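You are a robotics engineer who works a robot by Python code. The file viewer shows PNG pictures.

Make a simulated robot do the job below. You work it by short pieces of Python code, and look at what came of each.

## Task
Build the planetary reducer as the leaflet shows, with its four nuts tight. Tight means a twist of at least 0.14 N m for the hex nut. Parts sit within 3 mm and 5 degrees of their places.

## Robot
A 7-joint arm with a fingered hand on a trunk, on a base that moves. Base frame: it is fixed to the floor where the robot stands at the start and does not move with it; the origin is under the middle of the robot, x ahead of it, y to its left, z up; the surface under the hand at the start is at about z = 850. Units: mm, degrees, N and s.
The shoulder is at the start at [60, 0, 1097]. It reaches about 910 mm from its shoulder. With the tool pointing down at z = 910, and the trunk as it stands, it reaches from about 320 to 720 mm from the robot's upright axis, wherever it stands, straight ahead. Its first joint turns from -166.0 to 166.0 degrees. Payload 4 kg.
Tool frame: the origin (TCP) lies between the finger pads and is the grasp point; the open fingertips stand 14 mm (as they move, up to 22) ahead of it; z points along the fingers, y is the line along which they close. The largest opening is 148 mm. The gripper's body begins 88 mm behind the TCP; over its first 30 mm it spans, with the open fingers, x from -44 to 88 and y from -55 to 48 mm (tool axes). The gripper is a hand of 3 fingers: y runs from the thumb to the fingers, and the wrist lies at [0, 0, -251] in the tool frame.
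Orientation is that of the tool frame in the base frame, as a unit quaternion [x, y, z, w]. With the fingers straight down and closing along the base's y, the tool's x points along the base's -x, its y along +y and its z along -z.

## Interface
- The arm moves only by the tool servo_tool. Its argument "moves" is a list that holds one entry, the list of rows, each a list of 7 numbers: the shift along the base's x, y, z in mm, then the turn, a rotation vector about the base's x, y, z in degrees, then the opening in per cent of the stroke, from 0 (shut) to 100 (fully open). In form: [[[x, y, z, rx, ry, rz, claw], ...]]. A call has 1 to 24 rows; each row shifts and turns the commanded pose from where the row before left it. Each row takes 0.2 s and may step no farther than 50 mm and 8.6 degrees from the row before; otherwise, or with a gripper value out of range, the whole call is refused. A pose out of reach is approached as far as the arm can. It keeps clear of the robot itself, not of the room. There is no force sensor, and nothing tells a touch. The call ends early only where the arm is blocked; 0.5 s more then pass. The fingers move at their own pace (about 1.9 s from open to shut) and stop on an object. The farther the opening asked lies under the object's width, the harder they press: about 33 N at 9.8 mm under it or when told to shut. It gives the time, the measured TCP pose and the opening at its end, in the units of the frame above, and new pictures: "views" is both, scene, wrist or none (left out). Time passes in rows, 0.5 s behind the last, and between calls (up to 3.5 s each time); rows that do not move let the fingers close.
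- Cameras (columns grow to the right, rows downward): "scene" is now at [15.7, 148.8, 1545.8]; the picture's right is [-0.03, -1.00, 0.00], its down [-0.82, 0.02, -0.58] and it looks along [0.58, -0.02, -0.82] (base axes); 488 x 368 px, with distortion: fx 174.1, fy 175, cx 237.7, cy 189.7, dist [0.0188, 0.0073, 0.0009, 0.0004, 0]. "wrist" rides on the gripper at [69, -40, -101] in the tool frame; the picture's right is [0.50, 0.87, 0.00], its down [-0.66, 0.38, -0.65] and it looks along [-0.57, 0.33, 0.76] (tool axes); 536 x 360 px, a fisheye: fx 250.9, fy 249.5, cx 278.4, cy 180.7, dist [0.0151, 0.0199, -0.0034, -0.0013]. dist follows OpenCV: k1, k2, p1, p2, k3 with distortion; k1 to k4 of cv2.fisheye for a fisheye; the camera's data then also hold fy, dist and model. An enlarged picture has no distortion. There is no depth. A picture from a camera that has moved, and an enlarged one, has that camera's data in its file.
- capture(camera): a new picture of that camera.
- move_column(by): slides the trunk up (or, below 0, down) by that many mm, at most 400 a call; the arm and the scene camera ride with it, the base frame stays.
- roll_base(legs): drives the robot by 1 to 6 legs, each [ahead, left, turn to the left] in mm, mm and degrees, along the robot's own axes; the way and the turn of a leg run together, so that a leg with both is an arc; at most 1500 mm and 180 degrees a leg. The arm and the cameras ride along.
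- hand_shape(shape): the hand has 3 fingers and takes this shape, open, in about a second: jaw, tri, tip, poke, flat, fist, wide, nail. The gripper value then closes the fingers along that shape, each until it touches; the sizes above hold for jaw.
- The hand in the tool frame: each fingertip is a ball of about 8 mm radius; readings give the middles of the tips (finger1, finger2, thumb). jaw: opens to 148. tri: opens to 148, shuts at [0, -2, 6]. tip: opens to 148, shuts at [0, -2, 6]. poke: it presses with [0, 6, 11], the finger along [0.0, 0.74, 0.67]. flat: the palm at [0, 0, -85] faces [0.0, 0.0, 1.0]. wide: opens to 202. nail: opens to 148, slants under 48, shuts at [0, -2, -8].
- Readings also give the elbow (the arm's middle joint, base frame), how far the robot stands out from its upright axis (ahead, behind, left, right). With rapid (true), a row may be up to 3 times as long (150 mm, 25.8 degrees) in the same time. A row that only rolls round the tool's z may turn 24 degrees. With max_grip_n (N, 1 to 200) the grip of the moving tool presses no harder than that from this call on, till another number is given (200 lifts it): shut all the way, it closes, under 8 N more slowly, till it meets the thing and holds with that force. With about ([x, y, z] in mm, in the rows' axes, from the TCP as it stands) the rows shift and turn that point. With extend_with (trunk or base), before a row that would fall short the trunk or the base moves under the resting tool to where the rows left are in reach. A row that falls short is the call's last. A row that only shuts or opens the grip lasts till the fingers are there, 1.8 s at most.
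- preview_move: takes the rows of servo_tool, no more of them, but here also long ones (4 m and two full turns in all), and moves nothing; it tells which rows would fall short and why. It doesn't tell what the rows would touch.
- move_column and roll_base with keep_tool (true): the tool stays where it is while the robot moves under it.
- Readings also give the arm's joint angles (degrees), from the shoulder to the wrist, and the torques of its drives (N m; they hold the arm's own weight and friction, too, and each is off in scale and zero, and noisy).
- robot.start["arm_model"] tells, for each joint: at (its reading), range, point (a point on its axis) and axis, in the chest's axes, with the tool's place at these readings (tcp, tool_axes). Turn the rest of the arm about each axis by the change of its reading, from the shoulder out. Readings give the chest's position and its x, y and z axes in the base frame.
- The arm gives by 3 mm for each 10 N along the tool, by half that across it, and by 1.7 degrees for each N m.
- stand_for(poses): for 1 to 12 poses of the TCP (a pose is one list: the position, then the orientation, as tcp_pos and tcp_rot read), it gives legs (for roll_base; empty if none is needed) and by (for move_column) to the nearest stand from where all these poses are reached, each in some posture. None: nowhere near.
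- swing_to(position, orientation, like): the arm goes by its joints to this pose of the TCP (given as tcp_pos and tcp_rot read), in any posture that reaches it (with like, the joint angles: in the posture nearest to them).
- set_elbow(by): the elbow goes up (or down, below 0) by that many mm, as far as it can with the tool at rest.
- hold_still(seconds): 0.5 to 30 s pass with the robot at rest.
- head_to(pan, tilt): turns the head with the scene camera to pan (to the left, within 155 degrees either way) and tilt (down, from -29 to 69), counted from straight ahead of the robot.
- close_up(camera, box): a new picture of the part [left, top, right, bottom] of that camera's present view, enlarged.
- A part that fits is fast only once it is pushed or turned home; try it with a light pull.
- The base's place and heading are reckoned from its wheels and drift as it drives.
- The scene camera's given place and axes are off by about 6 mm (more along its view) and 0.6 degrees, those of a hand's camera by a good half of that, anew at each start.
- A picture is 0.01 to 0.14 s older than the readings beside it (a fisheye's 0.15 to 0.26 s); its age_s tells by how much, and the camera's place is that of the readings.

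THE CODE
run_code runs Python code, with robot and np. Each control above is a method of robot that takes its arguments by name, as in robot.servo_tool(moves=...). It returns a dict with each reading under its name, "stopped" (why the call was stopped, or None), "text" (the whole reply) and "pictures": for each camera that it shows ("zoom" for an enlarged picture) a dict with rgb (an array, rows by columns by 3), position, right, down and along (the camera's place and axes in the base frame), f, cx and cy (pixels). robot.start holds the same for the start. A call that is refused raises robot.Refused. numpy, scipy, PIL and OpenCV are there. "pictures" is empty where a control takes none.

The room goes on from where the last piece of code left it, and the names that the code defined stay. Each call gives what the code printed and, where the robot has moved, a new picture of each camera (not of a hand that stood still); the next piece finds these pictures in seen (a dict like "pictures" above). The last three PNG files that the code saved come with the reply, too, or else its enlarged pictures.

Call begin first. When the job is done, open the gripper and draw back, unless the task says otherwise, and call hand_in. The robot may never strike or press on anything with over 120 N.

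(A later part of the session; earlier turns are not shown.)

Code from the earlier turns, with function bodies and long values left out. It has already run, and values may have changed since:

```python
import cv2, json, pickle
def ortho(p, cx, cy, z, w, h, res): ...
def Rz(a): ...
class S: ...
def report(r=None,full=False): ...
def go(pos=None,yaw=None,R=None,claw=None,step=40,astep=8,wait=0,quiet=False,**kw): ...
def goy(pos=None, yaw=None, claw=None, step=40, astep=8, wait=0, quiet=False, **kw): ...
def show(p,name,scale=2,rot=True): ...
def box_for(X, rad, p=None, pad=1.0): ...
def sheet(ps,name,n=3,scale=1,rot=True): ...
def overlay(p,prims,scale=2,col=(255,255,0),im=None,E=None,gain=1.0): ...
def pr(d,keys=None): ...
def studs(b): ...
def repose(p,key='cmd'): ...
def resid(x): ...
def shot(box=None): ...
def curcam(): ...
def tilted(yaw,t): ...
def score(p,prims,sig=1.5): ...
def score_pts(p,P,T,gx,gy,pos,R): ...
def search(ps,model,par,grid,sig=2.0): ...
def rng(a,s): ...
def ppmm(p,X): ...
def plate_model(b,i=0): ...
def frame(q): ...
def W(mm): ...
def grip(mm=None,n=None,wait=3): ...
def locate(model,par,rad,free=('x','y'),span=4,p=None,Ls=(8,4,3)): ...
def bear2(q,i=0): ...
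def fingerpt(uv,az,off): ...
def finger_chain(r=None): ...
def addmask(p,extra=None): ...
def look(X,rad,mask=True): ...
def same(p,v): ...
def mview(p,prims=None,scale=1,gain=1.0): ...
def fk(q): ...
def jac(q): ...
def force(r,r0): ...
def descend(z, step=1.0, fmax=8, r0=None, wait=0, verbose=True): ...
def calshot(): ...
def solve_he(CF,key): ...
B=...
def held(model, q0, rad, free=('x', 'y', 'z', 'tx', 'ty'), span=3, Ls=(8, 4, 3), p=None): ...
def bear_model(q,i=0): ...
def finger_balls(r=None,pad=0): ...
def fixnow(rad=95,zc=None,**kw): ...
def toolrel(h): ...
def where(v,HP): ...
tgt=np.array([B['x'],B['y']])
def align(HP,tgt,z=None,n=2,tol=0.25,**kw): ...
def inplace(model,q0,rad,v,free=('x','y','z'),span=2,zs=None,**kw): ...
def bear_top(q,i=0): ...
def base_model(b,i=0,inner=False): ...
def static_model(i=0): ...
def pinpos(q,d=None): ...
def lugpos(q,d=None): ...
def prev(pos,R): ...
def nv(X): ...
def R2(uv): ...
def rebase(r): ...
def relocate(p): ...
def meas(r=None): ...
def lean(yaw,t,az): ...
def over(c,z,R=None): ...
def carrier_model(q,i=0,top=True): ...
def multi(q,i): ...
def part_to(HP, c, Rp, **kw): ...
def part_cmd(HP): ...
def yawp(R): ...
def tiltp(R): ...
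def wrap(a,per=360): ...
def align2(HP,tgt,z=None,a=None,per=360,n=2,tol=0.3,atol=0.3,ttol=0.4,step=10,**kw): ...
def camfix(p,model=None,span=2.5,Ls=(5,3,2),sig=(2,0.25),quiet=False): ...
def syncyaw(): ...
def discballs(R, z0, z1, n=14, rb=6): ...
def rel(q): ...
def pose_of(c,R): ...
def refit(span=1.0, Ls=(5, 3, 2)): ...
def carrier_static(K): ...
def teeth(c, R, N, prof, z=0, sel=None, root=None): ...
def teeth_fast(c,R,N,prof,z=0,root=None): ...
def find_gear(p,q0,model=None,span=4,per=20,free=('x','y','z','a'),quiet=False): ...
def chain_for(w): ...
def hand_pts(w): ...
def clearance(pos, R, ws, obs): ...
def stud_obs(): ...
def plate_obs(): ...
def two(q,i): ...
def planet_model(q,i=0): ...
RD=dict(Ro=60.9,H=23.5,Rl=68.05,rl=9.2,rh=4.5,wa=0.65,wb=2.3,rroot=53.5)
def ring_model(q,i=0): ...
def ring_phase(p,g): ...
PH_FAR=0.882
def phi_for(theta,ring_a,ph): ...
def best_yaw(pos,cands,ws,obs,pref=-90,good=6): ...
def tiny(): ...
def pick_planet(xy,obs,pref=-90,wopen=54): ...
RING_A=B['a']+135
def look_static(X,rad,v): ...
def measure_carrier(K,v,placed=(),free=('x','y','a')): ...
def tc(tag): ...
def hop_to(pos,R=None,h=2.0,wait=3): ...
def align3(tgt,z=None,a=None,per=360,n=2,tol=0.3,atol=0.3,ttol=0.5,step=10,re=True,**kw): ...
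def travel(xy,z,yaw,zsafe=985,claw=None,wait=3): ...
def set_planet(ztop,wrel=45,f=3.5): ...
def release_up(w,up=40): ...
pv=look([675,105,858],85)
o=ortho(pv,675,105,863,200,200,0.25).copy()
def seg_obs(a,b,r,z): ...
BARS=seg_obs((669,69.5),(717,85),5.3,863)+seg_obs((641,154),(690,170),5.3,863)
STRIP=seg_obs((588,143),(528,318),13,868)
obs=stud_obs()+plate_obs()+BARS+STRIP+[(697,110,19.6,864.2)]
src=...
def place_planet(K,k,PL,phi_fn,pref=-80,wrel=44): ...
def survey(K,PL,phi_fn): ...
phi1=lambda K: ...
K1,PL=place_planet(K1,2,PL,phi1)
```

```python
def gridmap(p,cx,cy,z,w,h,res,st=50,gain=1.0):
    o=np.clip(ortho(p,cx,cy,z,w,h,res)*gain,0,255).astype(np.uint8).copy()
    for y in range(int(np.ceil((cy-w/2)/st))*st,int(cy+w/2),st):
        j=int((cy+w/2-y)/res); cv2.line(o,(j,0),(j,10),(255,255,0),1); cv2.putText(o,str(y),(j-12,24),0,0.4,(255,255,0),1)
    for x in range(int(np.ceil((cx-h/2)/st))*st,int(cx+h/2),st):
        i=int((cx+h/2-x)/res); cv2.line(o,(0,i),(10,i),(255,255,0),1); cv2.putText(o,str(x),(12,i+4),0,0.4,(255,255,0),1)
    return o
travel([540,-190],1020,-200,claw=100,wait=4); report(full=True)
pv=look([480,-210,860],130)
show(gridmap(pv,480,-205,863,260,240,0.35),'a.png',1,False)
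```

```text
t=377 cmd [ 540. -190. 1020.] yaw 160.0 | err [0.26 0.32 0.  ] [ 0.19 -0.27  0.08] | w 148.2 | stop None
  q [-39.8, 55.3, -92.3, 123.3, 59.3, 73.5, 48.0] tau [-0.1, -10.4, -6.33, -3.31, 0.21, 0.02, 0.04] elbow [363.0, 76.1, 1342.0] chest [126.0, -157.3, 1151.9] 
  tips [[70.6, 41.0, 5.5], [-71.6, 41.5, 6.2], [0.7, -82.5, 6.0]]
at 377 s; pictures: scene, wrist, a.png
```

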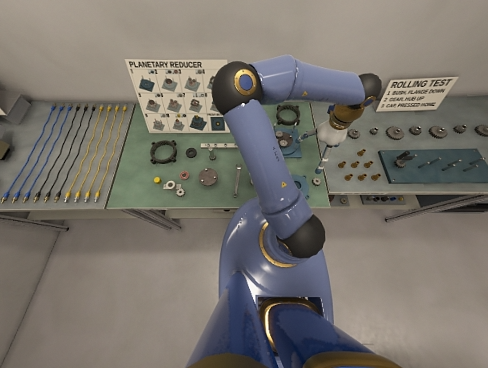

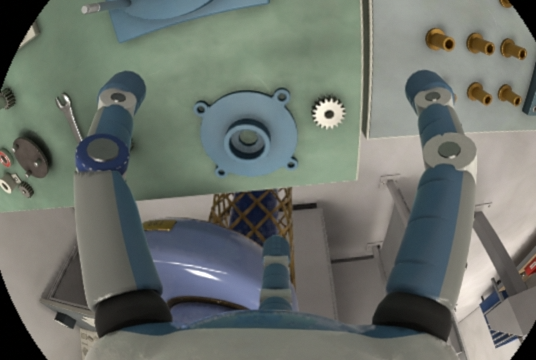

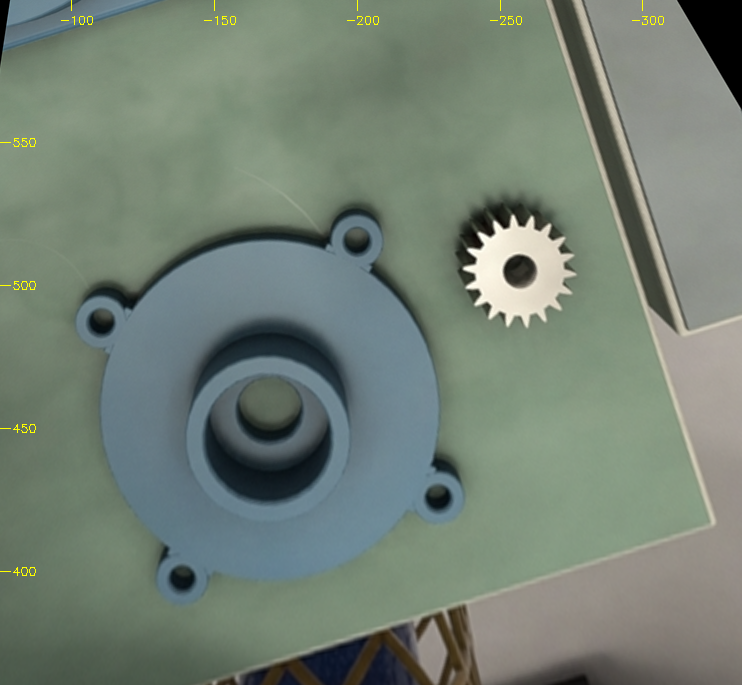

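```python
COVER=[(456,-170,61,859),(456,-170,28,882)]+[(456+68*np.cos(a),-170+68*np.sin(a),9.5,859) for a in np.radians([62,152,242,332])]
pick_planet([505,-257],stud_obs()+plate_obs()+COVER,pref=-100)
K1['a']=-175.7
K1,PL=place_planet(K1,1,PL,lambda K: phi1(K)+1.2)
print('true want',phi1(K1))
```

```text
yaw -100.0 clearance 11.2
  gear {'x': 506.41, 'y': -255.63, 'z': 864.16, 'a': 7.18} inl 0.99 mad 0.16
  yaw -92.8 clearance 6.6
  gear {'x': 505.51, 'y': -255.24, 'z': 861.2, 'a': 7.19} inl 0.95 mad 0.20
  touched at 863.5962518890723
  grip w 33.6 [[21.1, 13.2, 4.7], [-20.8, 12.4, 5.0], [0.0, -22.8, 6.3]] stop None
  gear {'x': 504.96, 'y': -255.58, 'z': 897.65, 'a': 7.26} inl 0.71 mad 0.29
  in hand: moved [ 0.09 -0.15 -0.28] [-0.15 -0.52  0.16] inl 0.69 mad 0.15
  rel [0.12 0.36 0.72] tilt -0.15 -0.52 a-yaw 0.23
  yaw -92.2 clearance -0.7
  carrier {'x': 667.46, 'y': -64.95, 'a': -175.04} inl 0.38
  phi 6.834507467588947
  in hand: moved [-1.01  0.3   0.2 ] [-0.65 -0.81  0.59] inl 0.72 mad 0.15
  part z 916.87 off [-0.1  -0.15] tilt [-0.66 -1.15] yaw 8.26 err 1.43 tool-cmd [-0.05 -1.43 -0.93] inl 0.42 mad 0.21
  part z 917.00 off [ 0.29 -0.5 ] tilt [-0.11  0.03] yaw 7.29 err 0.45 tool-cmd [ 0.25 -1.92 -0.8 ] inl 0.44 mad 0.25
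  part z 918.02 off [0.16 0.69] tilt [-0.07  0.  ] yaw 6.79 err -0.04 tool-cmd [ 0.41 -1.23  0.22] inl 0.44 mad 0.18
  part z 917.97 off [-0.23 -0.45] tilt [-0.12  0.04] yaw 6.78 err -0.05 tool-cmd [ 0.18 -1.68  0.17] inl 0.44 mad 0.24
  hit True planet top (cmd) 900.6 F [-0.59  0.02  5.88]
  grip w 43.0 [[24.5, 12.7, 5.7], [-24.6, 13.1, 5.1], [-0.4, -28.6, 5.6]] stop None
  gear {'x': 634.5, 'y': -67.0, 'z': 902.72, 'a': 9.65} inl 1.00 mad 0.18
  gear {'x': 682.02, 'y': -35.78, 'z': 902.32, 'a': 8.12} inl 1.00 mad 0.16
  gear {'x': 685.49, 'y': -92.28, 'z': 902.41, 'a': 6.17} inl 1.00 mad 0.14
  carrier [667.34 -65.02] -176.51359627609497
  want 9.53 have [9.65, 8.12, 6.17] tops [902.7, 902.3, 902.4]
true want 8.332259839507515
at 413 s; pictures: scene, wrist, a.png
```

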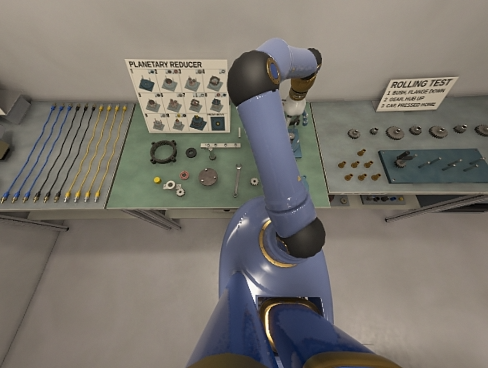

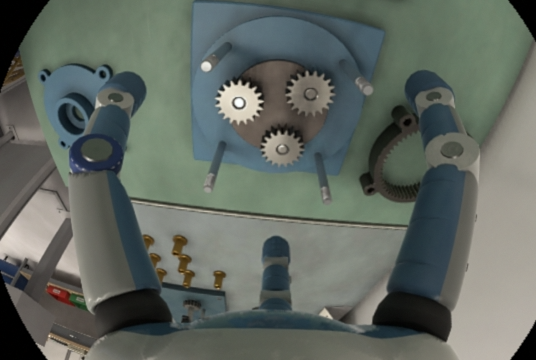

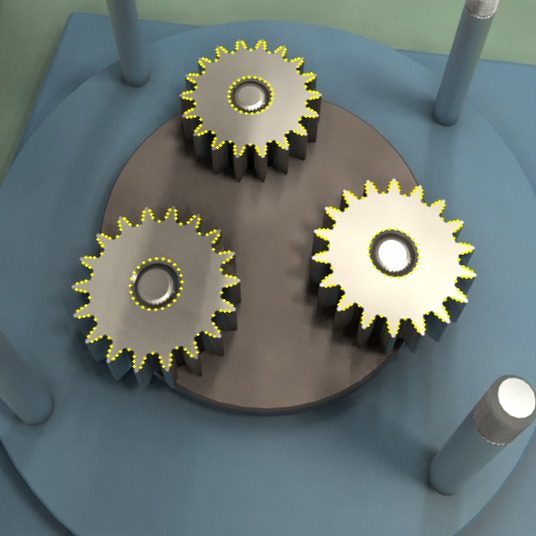

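```python
GC=np.array([0.15,0.3,0])
S.pos=S.pos+[0.2,-0.8,0]
travel([790,-65],990,-15.82,claw=W(142))
Rl=lean(-15.82,3.2,7.1)
for z in (871,930): print(prev([852,-54.5,z],Rl)['text'][:100])
go([845,-55,950],R=Rl,step=20); go([851.6,-54.5,915],step=15,wait=3); report(full=True)
G1=dict(x=851.6,y=-54.7,z=874,a=149.16,ph=PH_FAR)
g1,p=locate(ring_model,G1,82,free=('x','y','z','a'),Ls=(5,3,2))
show(mview(p,ring_model(g1),gain=1.6),'a.png',1.3)
```

```text
every row is in reach
fingertips at the last pose, as now bent (base frame): [[797.0, 3.0, 863.0], [
every row is in reach
fingertips at the last pose, as now bent (base frame): [[797.0, 3.0, 922.0], [
t=418 cmd [845. -55. 950.] yaw -15.8 | err [ 0.66 -1.08  1.  ] [-0.31  0.5   0.17] | w 141.7 | stop None
t=419 cmd [851.6 -54.5 915. ] yaw -15.8 | err [ 0.96  0.22 -0.5 ] [-0.21  0.37  0.17] | w 141.7 | stop None
t=419 cmd [851.6 -54.5 915. ] yaw -15.8 | err [ 0.96  0.22 -0.5 ] [-0.21  0.37  0.17] | w 141.7 | stop None
  q [3.3, 79.8, -38.5, 23.2, 38.4, 79.1, -74.2] tau [0.1, -21.99, -1.89, -4.85, 0.12, -0.08, 0.01] elbow [514.3, -77.8, 1183.7] chest [126.2, -156.6, 1151.8] 
  tips [[68.4, 39.0, 6.4], [-68.4, 39.7, 7.3], [0.0, -78.1, 6.1]]
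  locate {'x': 851.9, 'y': -53.82, 'z': 874.18, 'a': 149.06} inl 0.92 mad 0.20
at 419 s; pictures: scene, wrist, a.png
```

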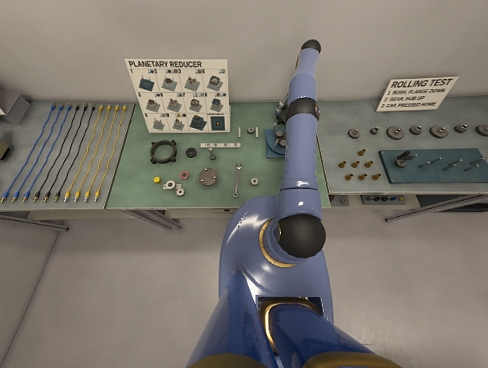

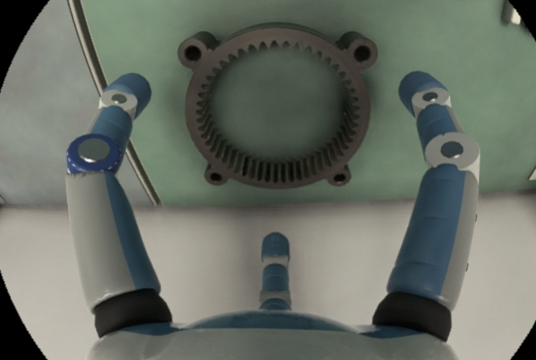

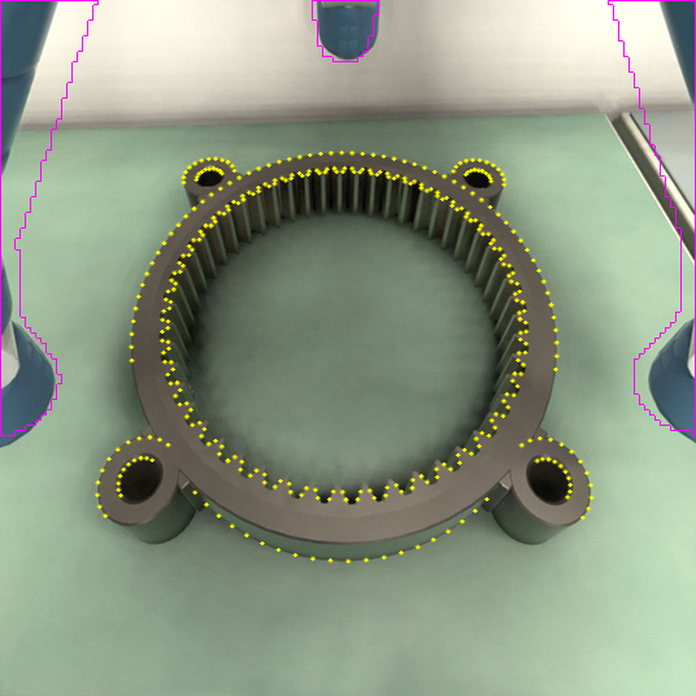

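```python
go(over(g1,892),step=12,wait=1,quiet=True); r0=S.last
hit=descend(871,3.5,4,r0=r0)
assert not hit
go(wait=2,quiet=True)
g2,p=locate(ring_model,g1,82,free=('x','y','z','a'),Ls=(5,3,2),span=3)
assert np.hypot(g2['x']-g1['x'],g2['y']-g1['y'])<3
r0=S.last
grip(130); grip(None,25)
go(S.pos+[0,0,5],step=2.5,wait=1); go(S.pos+[-3,0,20],step=7,wait=3); print(force(S.last,r0))
S.H=dict(model=ring_model,rad=82,free=('x','y','z','a','tx','ty'),HP=toolrel(dict(x=0,y=0,z=g2['z']-871,a=g2['a'])))
q=refit(span=2.5); pr(q)
show(mview(S.H['p'],ring_model(q),gain=1.6),'a.png',1.5)
```

```text
z 888.5 err [ 1.31  0.27 -0.8 ] F [-0.3 -0.  -0.5] w 141.7
   z 885.0 err [ 0.41 -0.13  0.1 ] F [-0.3 -0.1  0. ] w 141.7
   z 881.5 err [ 1.41 -1.63  1.5 ] F [-0.5 -0.2  0.8] w 141.7
   z 878.0 err [ 1.91 -0.53 -0.4 ] F [ 0.3 -0.1  0.3] w 141.7
   z 874.5 err [ 1.71 -0.33 -0.2 ] F [-0.4 -0.1  1.3] w 141.7
   z 871.0 err [ 1.51 -0.63 -0.5 ] F [-0.2 -0.1 -0.6] w 141.7
  locate {'x': 851.1, 'y': -53.49, 'z': 874.12, 'a': 149.04} inl 0.85 mad 0.23
  grip w 130.0 [[64.0, 37.4, 6.3], [-63.8, 36.7, 5.7], [0.1, -73.3, 6.1]] stop None
  grip w 115.2 [[56.5, 32.8, 6.1], [-57.4, 32.1, 6.6], [0.4, -64.8, 6.2]] stop None
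t=428 cmd [851.96 -54.15 876.  ] yaw -15.8 | err [ 0.51 -0.73 -3.6 ] [-0.2   0.48  0.17] | w 111.3 | stop None
t=430 cmd [848.96 -54.15 896.  ] yaw -15.8 | err [ 1.21 -0.23 -1.3 ] [-0.2   0.48  0.17] | w 110.7 | stop None
[-0.46  0.11 -8.85]
  in hand: moved [-0.97  0.35 -1.02] [ 0.25 -0.44  0.19] inl 0.86 mad 0.16
{'x': 847.99, 'y': -53.8, 'z': 898.1, 'a': 149.23, 'tx': 0.25, 'ty': -0.44}
at 430 s; pictures: scene, wrist, a.png
```

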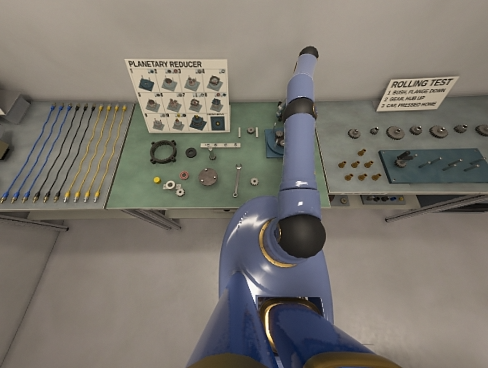

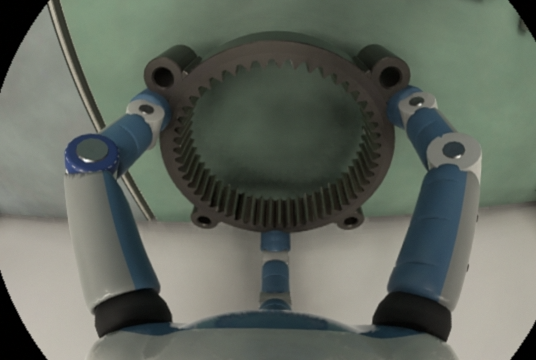

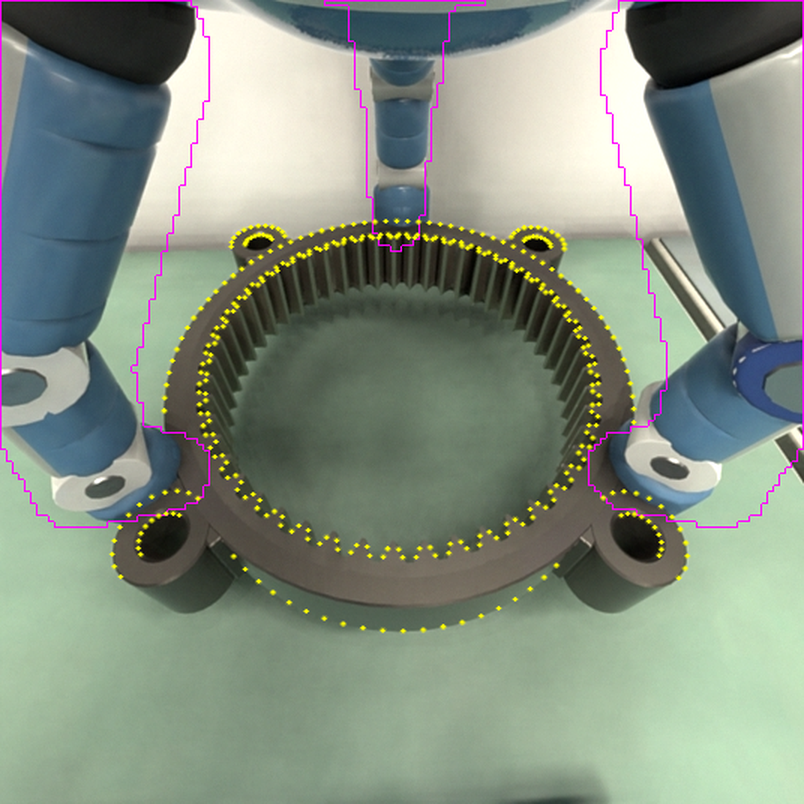

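```python
def ringballs(HP):
    out=[]
    for h in (3,9,15,20.5):
        out+=[[*(HP[0]+HP[1]@[55.3*np.cos(t),55.3*np.sin(t),-h]),6.8] for t in np.linspace(0,2*np.pi,70,endpoint=False)]
        out+=[[*(HP[0]+HP[1]@[68*np.cos(t),68*np.sin(t),-h]),10] for t in np.arange(4)*np.pi/2]
    return np.array(out)
go([838,-55,940],step=15,quiet=True); go([825,-56,992],step=15); 
part_to(S.H['HP'],[B['x'],B['y'],992],Rz(RING_A),step=20,wait=3); syncyaw()
S.heldballs=ringballs(S.H['HP'])
v,c,R=align3(tgt,a=RING_A,n=1,zc=915)
v,c,R=align3(tgt,z=976.5,a=RING_A,n=3,tol=0.3,atol=0.2,ttol=0.4,zc=915)
show(mview(v,static_model()),'a.png',1.5)
```

```text
t=432 cmd [825. -56. 992.] yaw -15.8 | err [ 0.86 -1.08  0.  ] [-0.2   0.48  0.17] | w 110.6 | stop None
t=435 cmd [668.22 -64.75 989.89] yaw -12.5 | err [ 0.74 -0.64  0.21] [-0.1   0.4  -0.02] | w 110.5 | stop None
  in hand: moved [ 0.13  0.43 -0.15] [0.09 0.01 0.07] inl 0.81 mad 0.18
  part z 991.67 off [-0.47 -0.45] tilt [-0.05  0.45] yaw 152.43 err -0.12 tool-cmd [-0.62 -0.89 -0.18] inl 0.68 mad 0.21
  part z 992.02 off [ 0.28 -0.31] tilt [0.04 0.12] yaw 152.41 err -0.14 tool-cmd [-0.34 -1.2   0.15] inl 0.67 mad 0.22
  in hand: moved [-0.24  0.32 -0.03] [0.05 0.03 0.34] inl 0.84 mad 0.16
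  part z 976.36 off [-0.82  0.09] tilt [0.2  0.05] yaw 152.83 err 0.28 tool-cmd [-1.19 -1.12 -0.12] inl 0.57 mad 0.24
  part z 975.98 off [0.88 0.01] tilt [0.14 0.11] yaw 152.77 err 0.22 tool-cmd [-0.31 -1.11 -0.5 ] inl 0.59 mad 0.22
  part z 976.57 off [0.21 0.06] tilt [0.09 0.1 ] yaw 152.74 err 0.19 tool-cmd [-0.1  -1.05  0.09] inl 0.57 mad 0.23
at 440 s; pictures: scene, wrist, a.png
```

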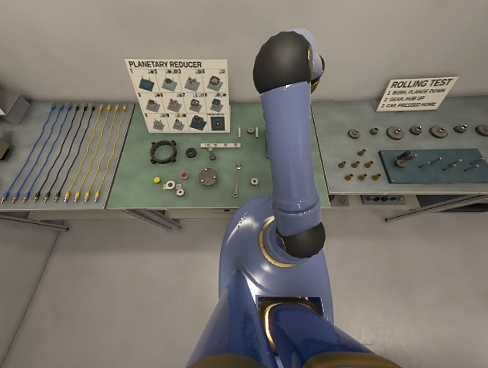

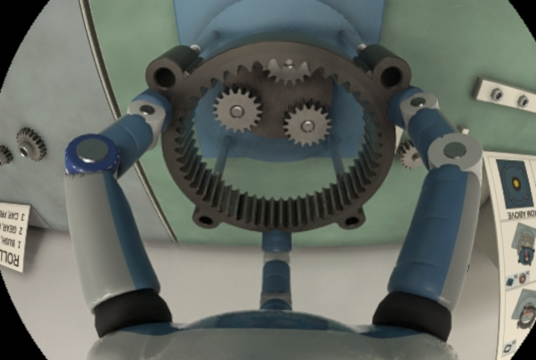

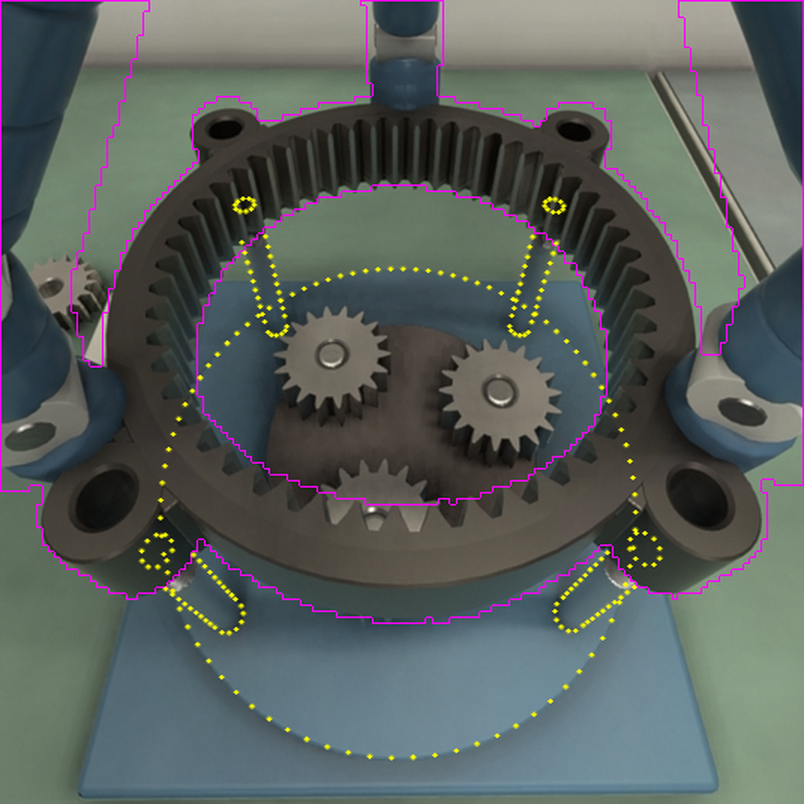

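```python
go(S.pos+[0,0,-2],wait=2,quiet=True); r0=S.last
z0=S.pos[2]
hit=descend(z0-10,2,5,r0=r0)
if not hit: hit=descend(z0-46,6,5,r0=r0)
go(wait=2,quiet=True)
v,c,R=align3(tgt,a=RING_A,n=0,zc=915)
show(mview(v,static_model()),'a.png',1.5)
```

```text
z 970.5 err [ 0.62 -0.19 -0.15] F [-0.3  0.2  0.8] w 110.4
   z 968.5 err [ 0.52 -1.09 -1.05] F [-0.3  0.1  0.5] w 110.4
   z 966.5 err [ 0.92 -0.29  0.15] F [-0.5  0.2  0.9] w 110.4
   z 964.5 err [ 1.12 -1.59  0.15] F [-0.2  0.3  0.3] w 110.4
   z 962.5 err [-0.08 -0.69 -0.85] F [-0.3  0.1  0.7] w 110.4
   z 956.5 err [ 1.42 -0.49  0.45] F [-0.2  0.4  0.4] w 110.4
   z 950.5 err [ 0.42 -1.49  0.15] F [-0.8 -0.3  0.3] w 110.5
   z 944.5 err [ 1.92 -1.99  1.25] F [-1.4 -0.3  0.5] w 110.5
   z 938.5 err [-0.98 -0.09  0.35] F [-1.8 -0.3  0.3] w 110.5
   z 932.5 err [ 1.92 -0.59  0.55] F [-2.1 -0.1  1.6] w 110.5
   z 926.5 err [ 0.42 -0.69 -0.55] F [-0.8 -0.4  1.1] w 110.5
  in hand: moved [-0.13  0.18 -0.35] [0.24 0.03 0.04] inl 0.77 mad 0.16
  part z 928.07 off [-0.4  0.2] tilt [ 0.43 -0.31] yaw 152.56 err 0.01 tool-cmd [-0.56 -1.09 -0.06] inl 0.28 mad 0.28
at 447 s; pictures: scene, wrist, a.png
```

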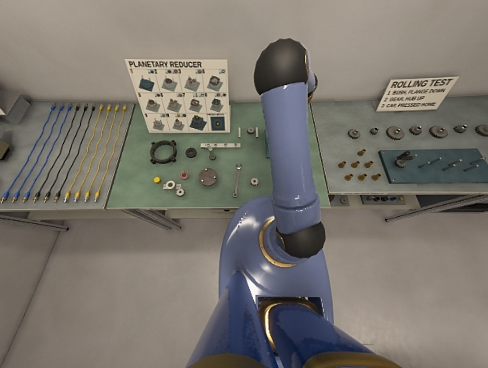

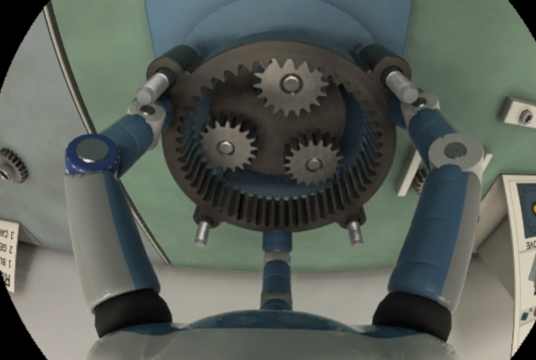

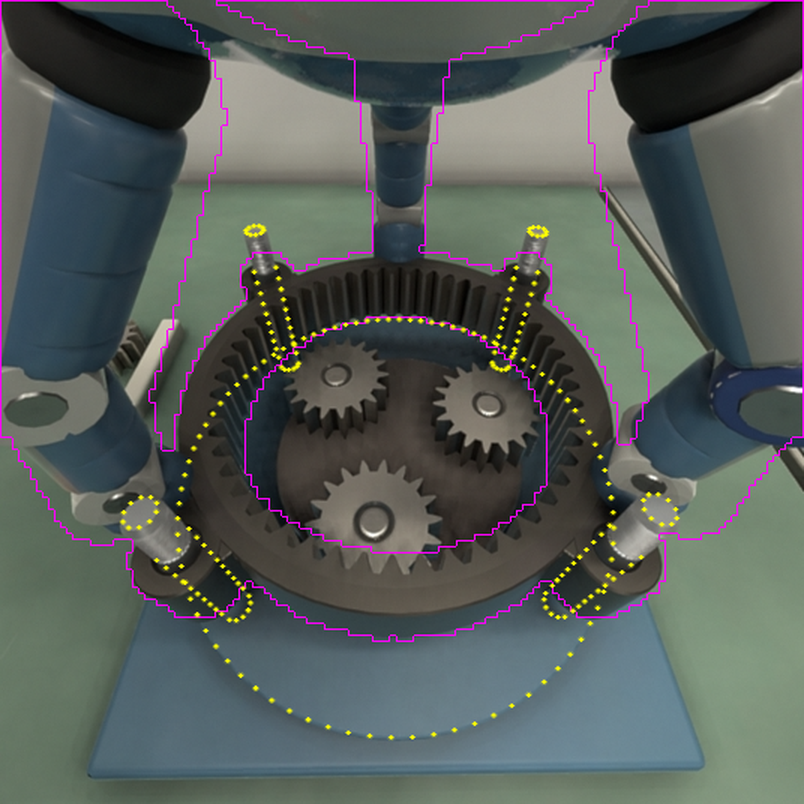

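```python
z1=S.pos[2]
hit=descend(z1-8,1.3,6,r0=r0)
if not hit: hit=descend(z1-28,2.5,7,r0=r0)
go(wait=2,quiet=True)
v,c,R=align3(tgt,a=RING_A,n=0,zc=915)
show(mview(S.H['p'],ring_model(S.H['q']),gain=1.5),'a.png',1.5)
```

```text
z 925.2 err [ 0.42 -0.89 -0.25] F [-0.6 -0.4  1.2] w 110.5
   z 923.9 err [ 0.92 -0.19 -0.45] F [-1.2 -0.2  1.5] w 110.5
   z 922.6 err [ 0.82 -0.29  0.35] F [-0.8 -0.3  4.9] w 110.4
   z 921.3 err [-0.08 -1.19  2.55] F [ 0.3 -0.3  7.5] w 110.4
  in hand: moved [0.15 0.23 0.31] [-0.19  0.04 -0.15] inl 0.79 mad 0.18
  part z 925.66 off [-0.54  0.04] tilt [ 0.07 -0.35] yaw 152.32 err -0.23 tool-cmd [-0.86 -1.49  2.43] inl 0.25 mad 0.21
at 450 s; pictures: scene, wrist, a.png
```

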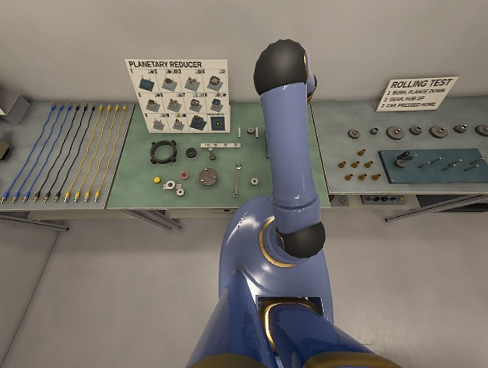

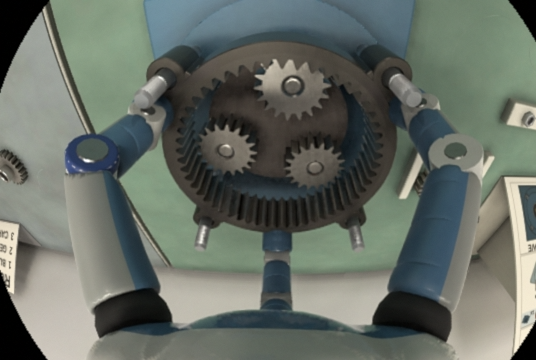

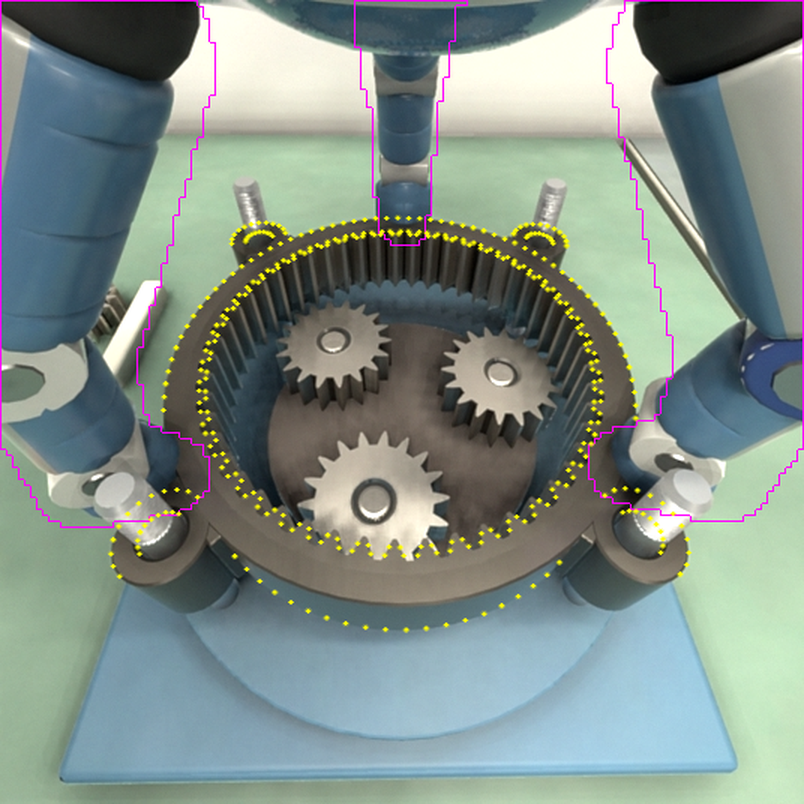

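```python
ims=[]
for g in PL:
    d=np.array([g['x']-B['x'],g['y']-B['y']]); d/=np.linalg.norm(d)
    p=look_static([g['x']+8*d[0],g['y']+8*d[1],902],24,v); gg=find_gear(p,dict(g,z=902),span=1.4)
    th=np.degrees(np.arctan2(gg['y']-c[1],gg['x']-c[0])); print('  theta %.2f want %.2f have %.2f r %.2f'%(th,phi_for(th,yawp(R),PH_FAR),gg['a']%20,np.hypot(gg['x']-c[0],gg['y']-c[1])))
    ims.append(np.clip(p['rgb']*1.6,0,255).astype(np.uint8))
sheet(ims,'a.png')
```

```text
gear {'x': 633.7, 'y': -67.27, 'z': 902.73, 'a': 9.94} inl 0.37 mad 0.71
  theta -175.04 want 4.96 have 9.94 r 33.13
  gear {'x': 681.72, 'y': -36.05, 'z': 902.23, 'a': 7.88} inl 0.87 mad 0.34
  theta 62.10 want 10.21 have 7.88 r 32.08
  gear {'x': 686.91, 'y': -93.12, 'z': 900.55, 'a': 5.62} inl 0.38 mad 0.68
  theta -54.87 want 4.66 have 5.62 r 35.11
at 450 s; pictures: a.png
```

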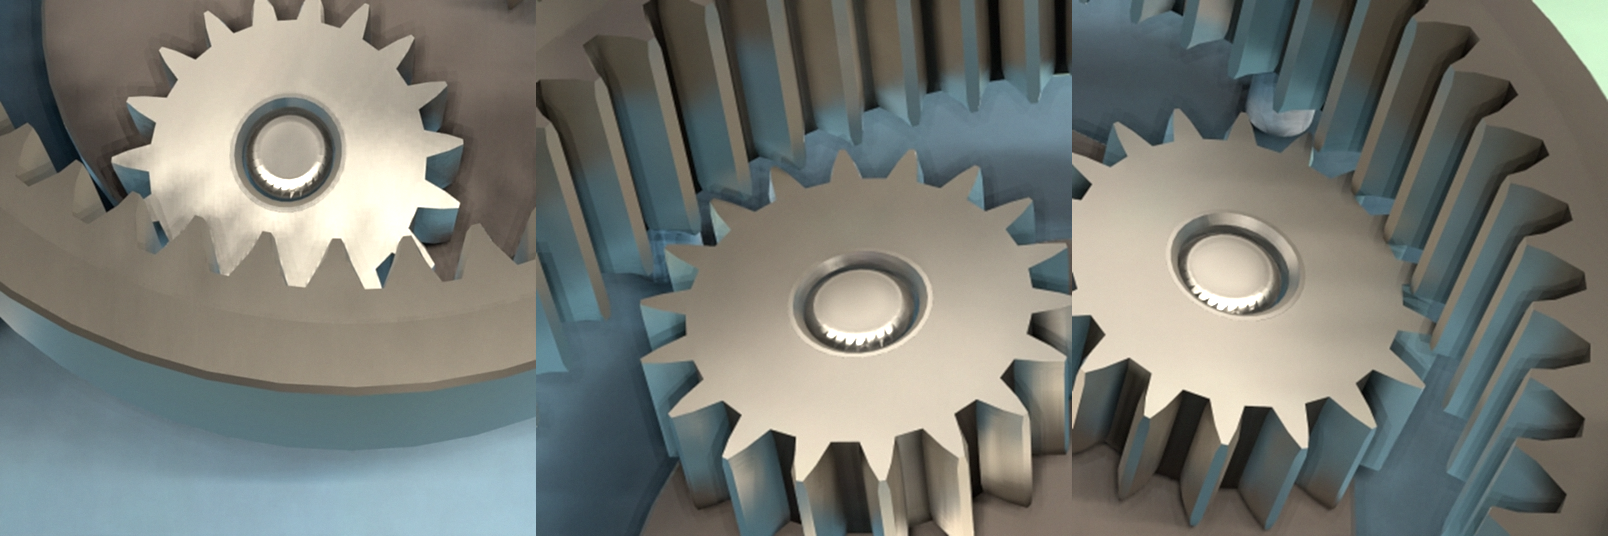

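```python
def turn(da,d=(0,0,0),wait=1):
    c,R=part_cmd(S.H['HP']); return part_to(S.H['HP'],c+np.array(d,float),Rz(da)@R,wait=wait,quiet=True)
turn(0,(0,0,3.5))
turn(0.6,(0.4,-1.0,0),wait=2); print(force(S.last,r0))
hit=descend(S.pos[2]-8,1.3,6,r0=r0)
go(wait=2,quiet=True)
v,c,R=align3(tgt,a=RING_A,n=0,zc=915); tiny()
```

```text
[-1.53  1.18  0.03]
   z 923.5 err [ 1.51 -1.2   0.65] F [-1.5  0.8  0.9] w 110.4
   z 922.2 err [ 1.11 -1.4   1.45] F [0.2 0.1 4.9] w 110.4
   z 920.9 err [ 1.01 -0.8   3.45] F [-0.3 -0.1  7.7] w 110.4
  in hand: moved [-0.01  0.08  0.05] [-0.02 -0.   -0.07] inl 0.78 mad 0.17
  part z 925.40 off [-0.43 -0.46] tilt [-0.04 -0.33] yaw 152.80 err 0.25 tool-cmd [-1.14 -1.08  2.53] inl 0.26 mad 0.27
at 453 s; pictures: scene, wrist, z.png
```

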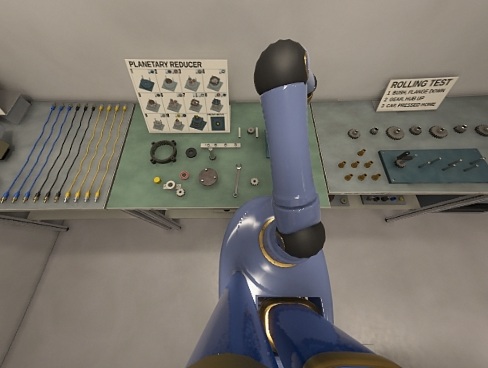

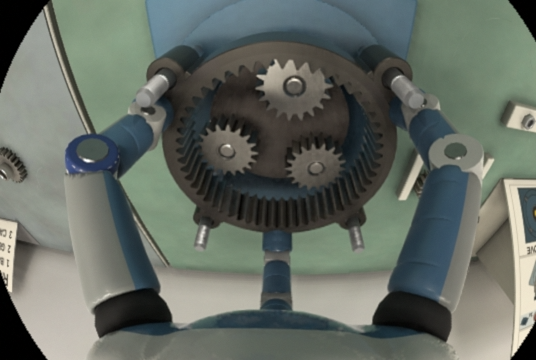

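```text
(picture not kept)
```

```python
src=r'''
def gear_poly(x,y,a,N,prof,root,internal=False):
    pts=[]
    for k in range(N):
        t=np.radians(a+360*k/N); e=np.array([np.cos(t),np.sin(t)]); n=np.array([-e[1],e[0]])
        for r,w in prof: pts.append(r*e-w*n)
        for r,w in prof[::-1]: pts.append(r*e+w*n)
    return np.array(pts)+[x,y]
def mesh_view(cen,ring_a,ph,PLs,sun=None,res=0.06):
    ims=[]
    for g in PLs:
        d=np.array([g['x']-cen[0],g['y']-cen[1]]); th=np.degrees(np.arctan2(d[1],d[0])); o=np.array(cen[:2])+d/np.linalg.norm(d)*49; Q=Rz(-th)[:2,:2]
        f=lambda P: np.round((((P-o)@Q.T)[:,::-1]*[-1,-1]/res+[250,130])*8).astype(np.int32)
        a=np.zeros((260,500),np.uint8); b=np.full((260,500),255,np.uint8)
        cv2.fillPoly(a,[f(gear_poly(g['x'],g['y'],g['a'],18,[(15.45,1.4),(17.66,0.98),(19.6,0.34)],15.5))],255,cv2.LINE_8,3)
        cv2.fillPoly(b,[f(gear_poly(cen[0],cen[1],ring_a+ph,51,[(53.4,2.5),(49.4,0.35)],53.5))],0,cv2.LINE_8,3)
        ims.append(np.dstack([(a&b),a//2,b//2+(a&b)//4])[::-1,::-1])
        print('  theta %.2f r %.2f err %.2f deg overlap %.2f mm2'%(th,np.linalg.norm(d),wrap(g['a']-phi_for(th,ring_a,ph),20),(a&b).sum()/255*res*res))
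    return ims
'''
open('vis.py','a').write(src); exec(src)
def planets_vs_ring(PL):
    q=refit(); p=S.H['p']; cR,RR=frame(q); out=[]; ims=[]
    dz=q['z']-RD['H']; off=np.array([q['x']-c[0],q['y']-c[1]])
    for g in PL:
        pp=shot(box_for([g['x']+off[0],g['y']+off[1],dz],26)); addmask(pp,S.heldballs)
        gg=find_gear(pp,dict(g,x=g['x']+off[0],y=g['y']+off[1],z=dz),span=2.1,free=('x','y','z','a')); out.append(gg); ims.append(mview(pp,planet_model(gg),gain=1.4))
    return q,out,ims
q,PLr,ims=planets_vs_ring(PL); print(q['z']-RD['H'])
m=mesh_view([q['x'],q['y']],q['a'],PH_FAR,PLr)
sheet(ims+m,'a.png',n=3)
```

```text
in hand: moved [-0.    0.01 -0.  ] [0.02 0.01 0.01] inl 0.79 mad 0.15
  gear {'x': 634.82, 'y': -66.34, 'z': 900.0, 'a': 10.53} inl 0.36 mad 0.73
  gear {'x': 682.43, 'y': -34.71, 'z': 899.97, 'a': 8.37} inl 0.79 mad 0.49
  gear {'x': 688.27, 'y': -91.79, 'z': 898.03, 'a': 5.8} inl 0.29 mad 0.85
899.1799449786251
  theta -175.66 r 33.23 err 2.42 deg overlap 0.02 mm2
  theta 63.56 r 32.51 err -1.17 deg overlap 0.00 mm2
  theta -54.00 r 34.56 err 0.73 deg overlap 1.45 mm2
at 453 s; pictures: a.png
```

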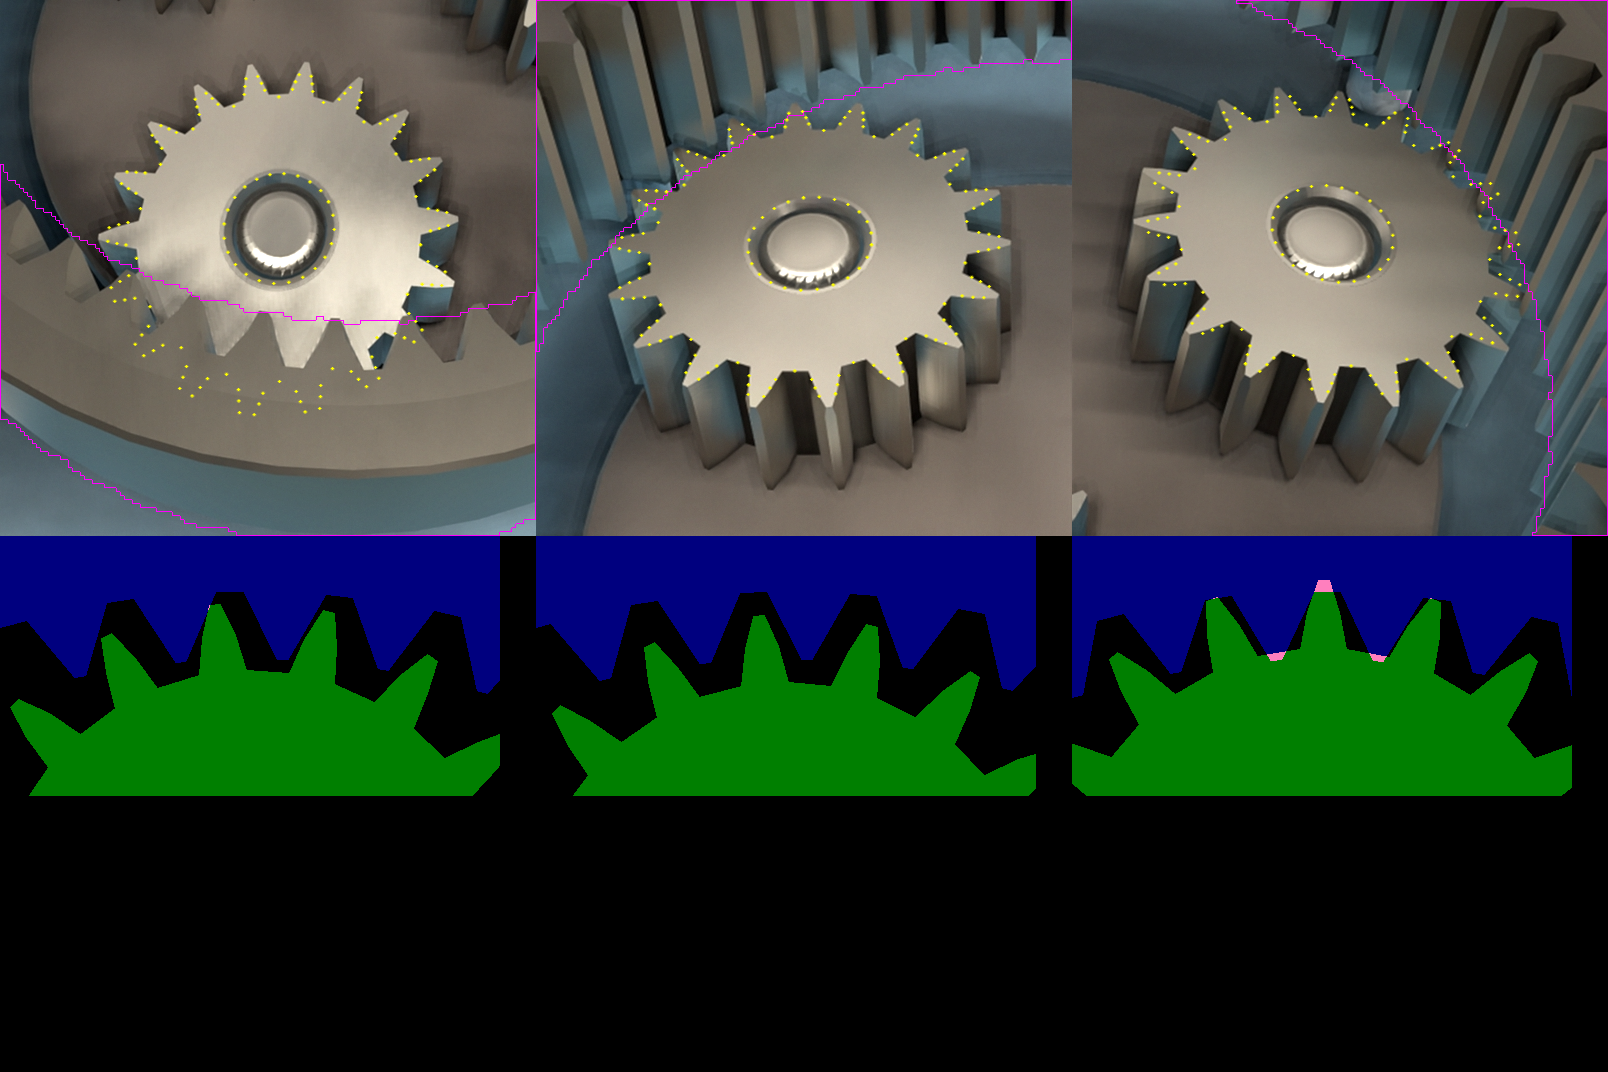

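```python
turn(0,(-1.0,1.5,0),wait=2); print(force(S.last,r0),meas()[0]-S.pos)
turn(0,(0,0,4.0),wait=1)
turn(0,(2.4,-1.6,0),wait=2); print(force(S.last,r0))
hit=descend(S.pos[2]-9,1.3,6,r0=r0)
go(wait=2,quiet=True)
v,c,R=align3(tgt,a=RING_A,n=0,zc=915); tiny()
```

```text
[ 1.5  -1.51  9.09] [ 1.31 -0.9   2.45]
[-2.45  2.07  0.48]
   z 923.6 err [ 0.01 -0.5   0.35] F [-2.2  2.5  2.2] w 110.5
   z 922.3 err [ 0.61 -0.4   1.95] F [-3.7  2.7  3.9] w 110.5
   z 921.0 err [ 0.21 -0.8   3.45] F [-4.5  3.   7.6] w 110.4
  in hand: moved [-0.39 -0.12 -0.16] [-0.06 -0.13  0.02] inl 0.81 mad 0.16
  part z 925.05 off [-0.27 -0.68] tilt [ 0.07 -0.49] yaw 152.70 err 0.15 tool-cmd [-1.99 -1.09  2.23] inl 0.24 mad 0.24
at 457 s; pictures: scene, wrist, z.png
```

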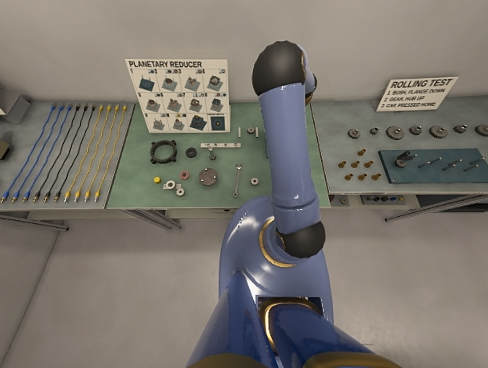

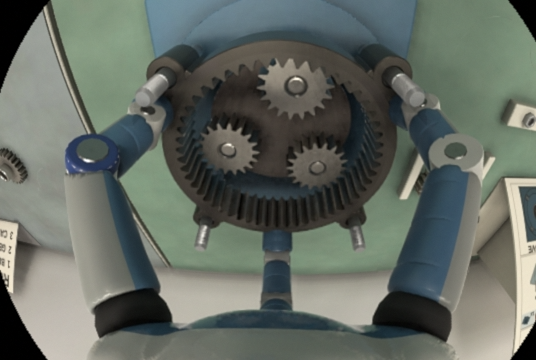

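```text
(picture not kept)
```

```python
def planets_vs_ring(PL,zrel=None,free=('x','y','z','a','tx','ty')):
    q=refit(); out=[]; ims=[]
    off=np.array([q['x']-c[0],q['y']-c[1],q['z']-c[2]])
    for g in PL:
        pp=shot(box_for([g['x']+off[0],g['y']+off[1],902+off[2]],26)); addmask(pp,S.heldballs)
        gg=find_gear(pp,dict(g,x=g['x']+off[0],y=g['y']+off[1],z=902+off[2],tx=0,ty=0),span=2.1,free=free); out.append(gg); ims.append(mview(pp,planet_model(gg),gain=1.4))
        print('     rel ring',np.array([gg['x']-q['x'],gg['y']-q['y'],gg['z']-q['z']+RD['H']]))
    return q,out,ims
q,PLr,ims=planets_vs_ring(PL)
turn(0,(-0.8,0.9,5),wait=3); print(force(S.last,r0))
v,c,R=align3(tgt,a=RING_A,n=0,zc=915)
q,PLr,ims2=planets_vs_ring(PL)
m=mesh_view([q['x'],q['y']],q['a'],PH_FAR,PLr)
sheet(ims+ims2,'a.png',n=3); sheet(m,'b.png')
```

```text
in hand: moved [-0.    0.02 -0.01] [-0.  0.  0.] inl 0.81 mad 0.16
  gear {'x': 636.09, 'y': -65.74, 'z': 899.61, 'a': 10.23, 'tx': 0.79, 'ty': -0.05} inl 0.69 mad 0.14
     rel ring [-32.87  -1.72   0.5 ]
  gear {'x': 683.13, 'y': -34.12, 'z': 900.01, 'a': 8.34, 'tx': 0.74, 'ty': -0.1} inl 0.81 mad 0.17
     rel ring [14.17 29.9   0.9 ]
  gear {'x': 687.23, 'y': -91.21, 'z': 899.93, 'a': 6.27, 'tx': 3.48, 'ty': 1.38} inl 0.95 mad 0.16
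     rel ring [ 18.27 -27.19   0.82]
[-2.26  0.57 -0.79]
  in hand: moved [ 0.11 -0.12 -0.41] [ 0.25 -0.07  0.  ] inl 0.82 mad 0.18
  part z 926.62 off [-0.3  -0.57] tilt [ 0.46 -0.46] yaw 152.65 err 0.10 tool-cmd [-1.33 -1.78 -0.78] inl 0.26 mad 0.34
  in hand: moved [ 0.02 -0.01 -0.01] [-0.   -0.01 -0.  ] inl 0.85 mad 0.17
  gear {'x': 635.43, 'y': -64.9, 'z': 902.43, 'a': 10.2, 'tx': 0.11, 'ty': -0.27} inl 0.68 mad 0.16
     rel ring [-32.86  -1.65  -1.26]
  gear {'x': 682.4, 'y': -33.32, 'z': 902.8, 'a': 8.31, 'tx': 0.09, 'ty': -0.32} inl 0.93 mad 0.19
     rel ring [14.11 29.93 -0.89]
  gear {'x': 686.23, 'y': -89.84, 'z': 902.73, 'a': 6.3, 'tx': 0.11, 'ty': -0.32} inl 0.95 mad 0.18
     rel ring [ 17.94 -26.59  -0.96]
  theta -177.12 r 32.90 err -0.65 deg overlap 0.00 mm2
  theta 64.76 r 33.09 err 0.91 deg overlap 0.00 mm2
  theta -55.99 r 32.08 err -2.48 deg overlap 0.00 mm2
at 458 s; pictures: scene, wrist, a.png, b.png
```

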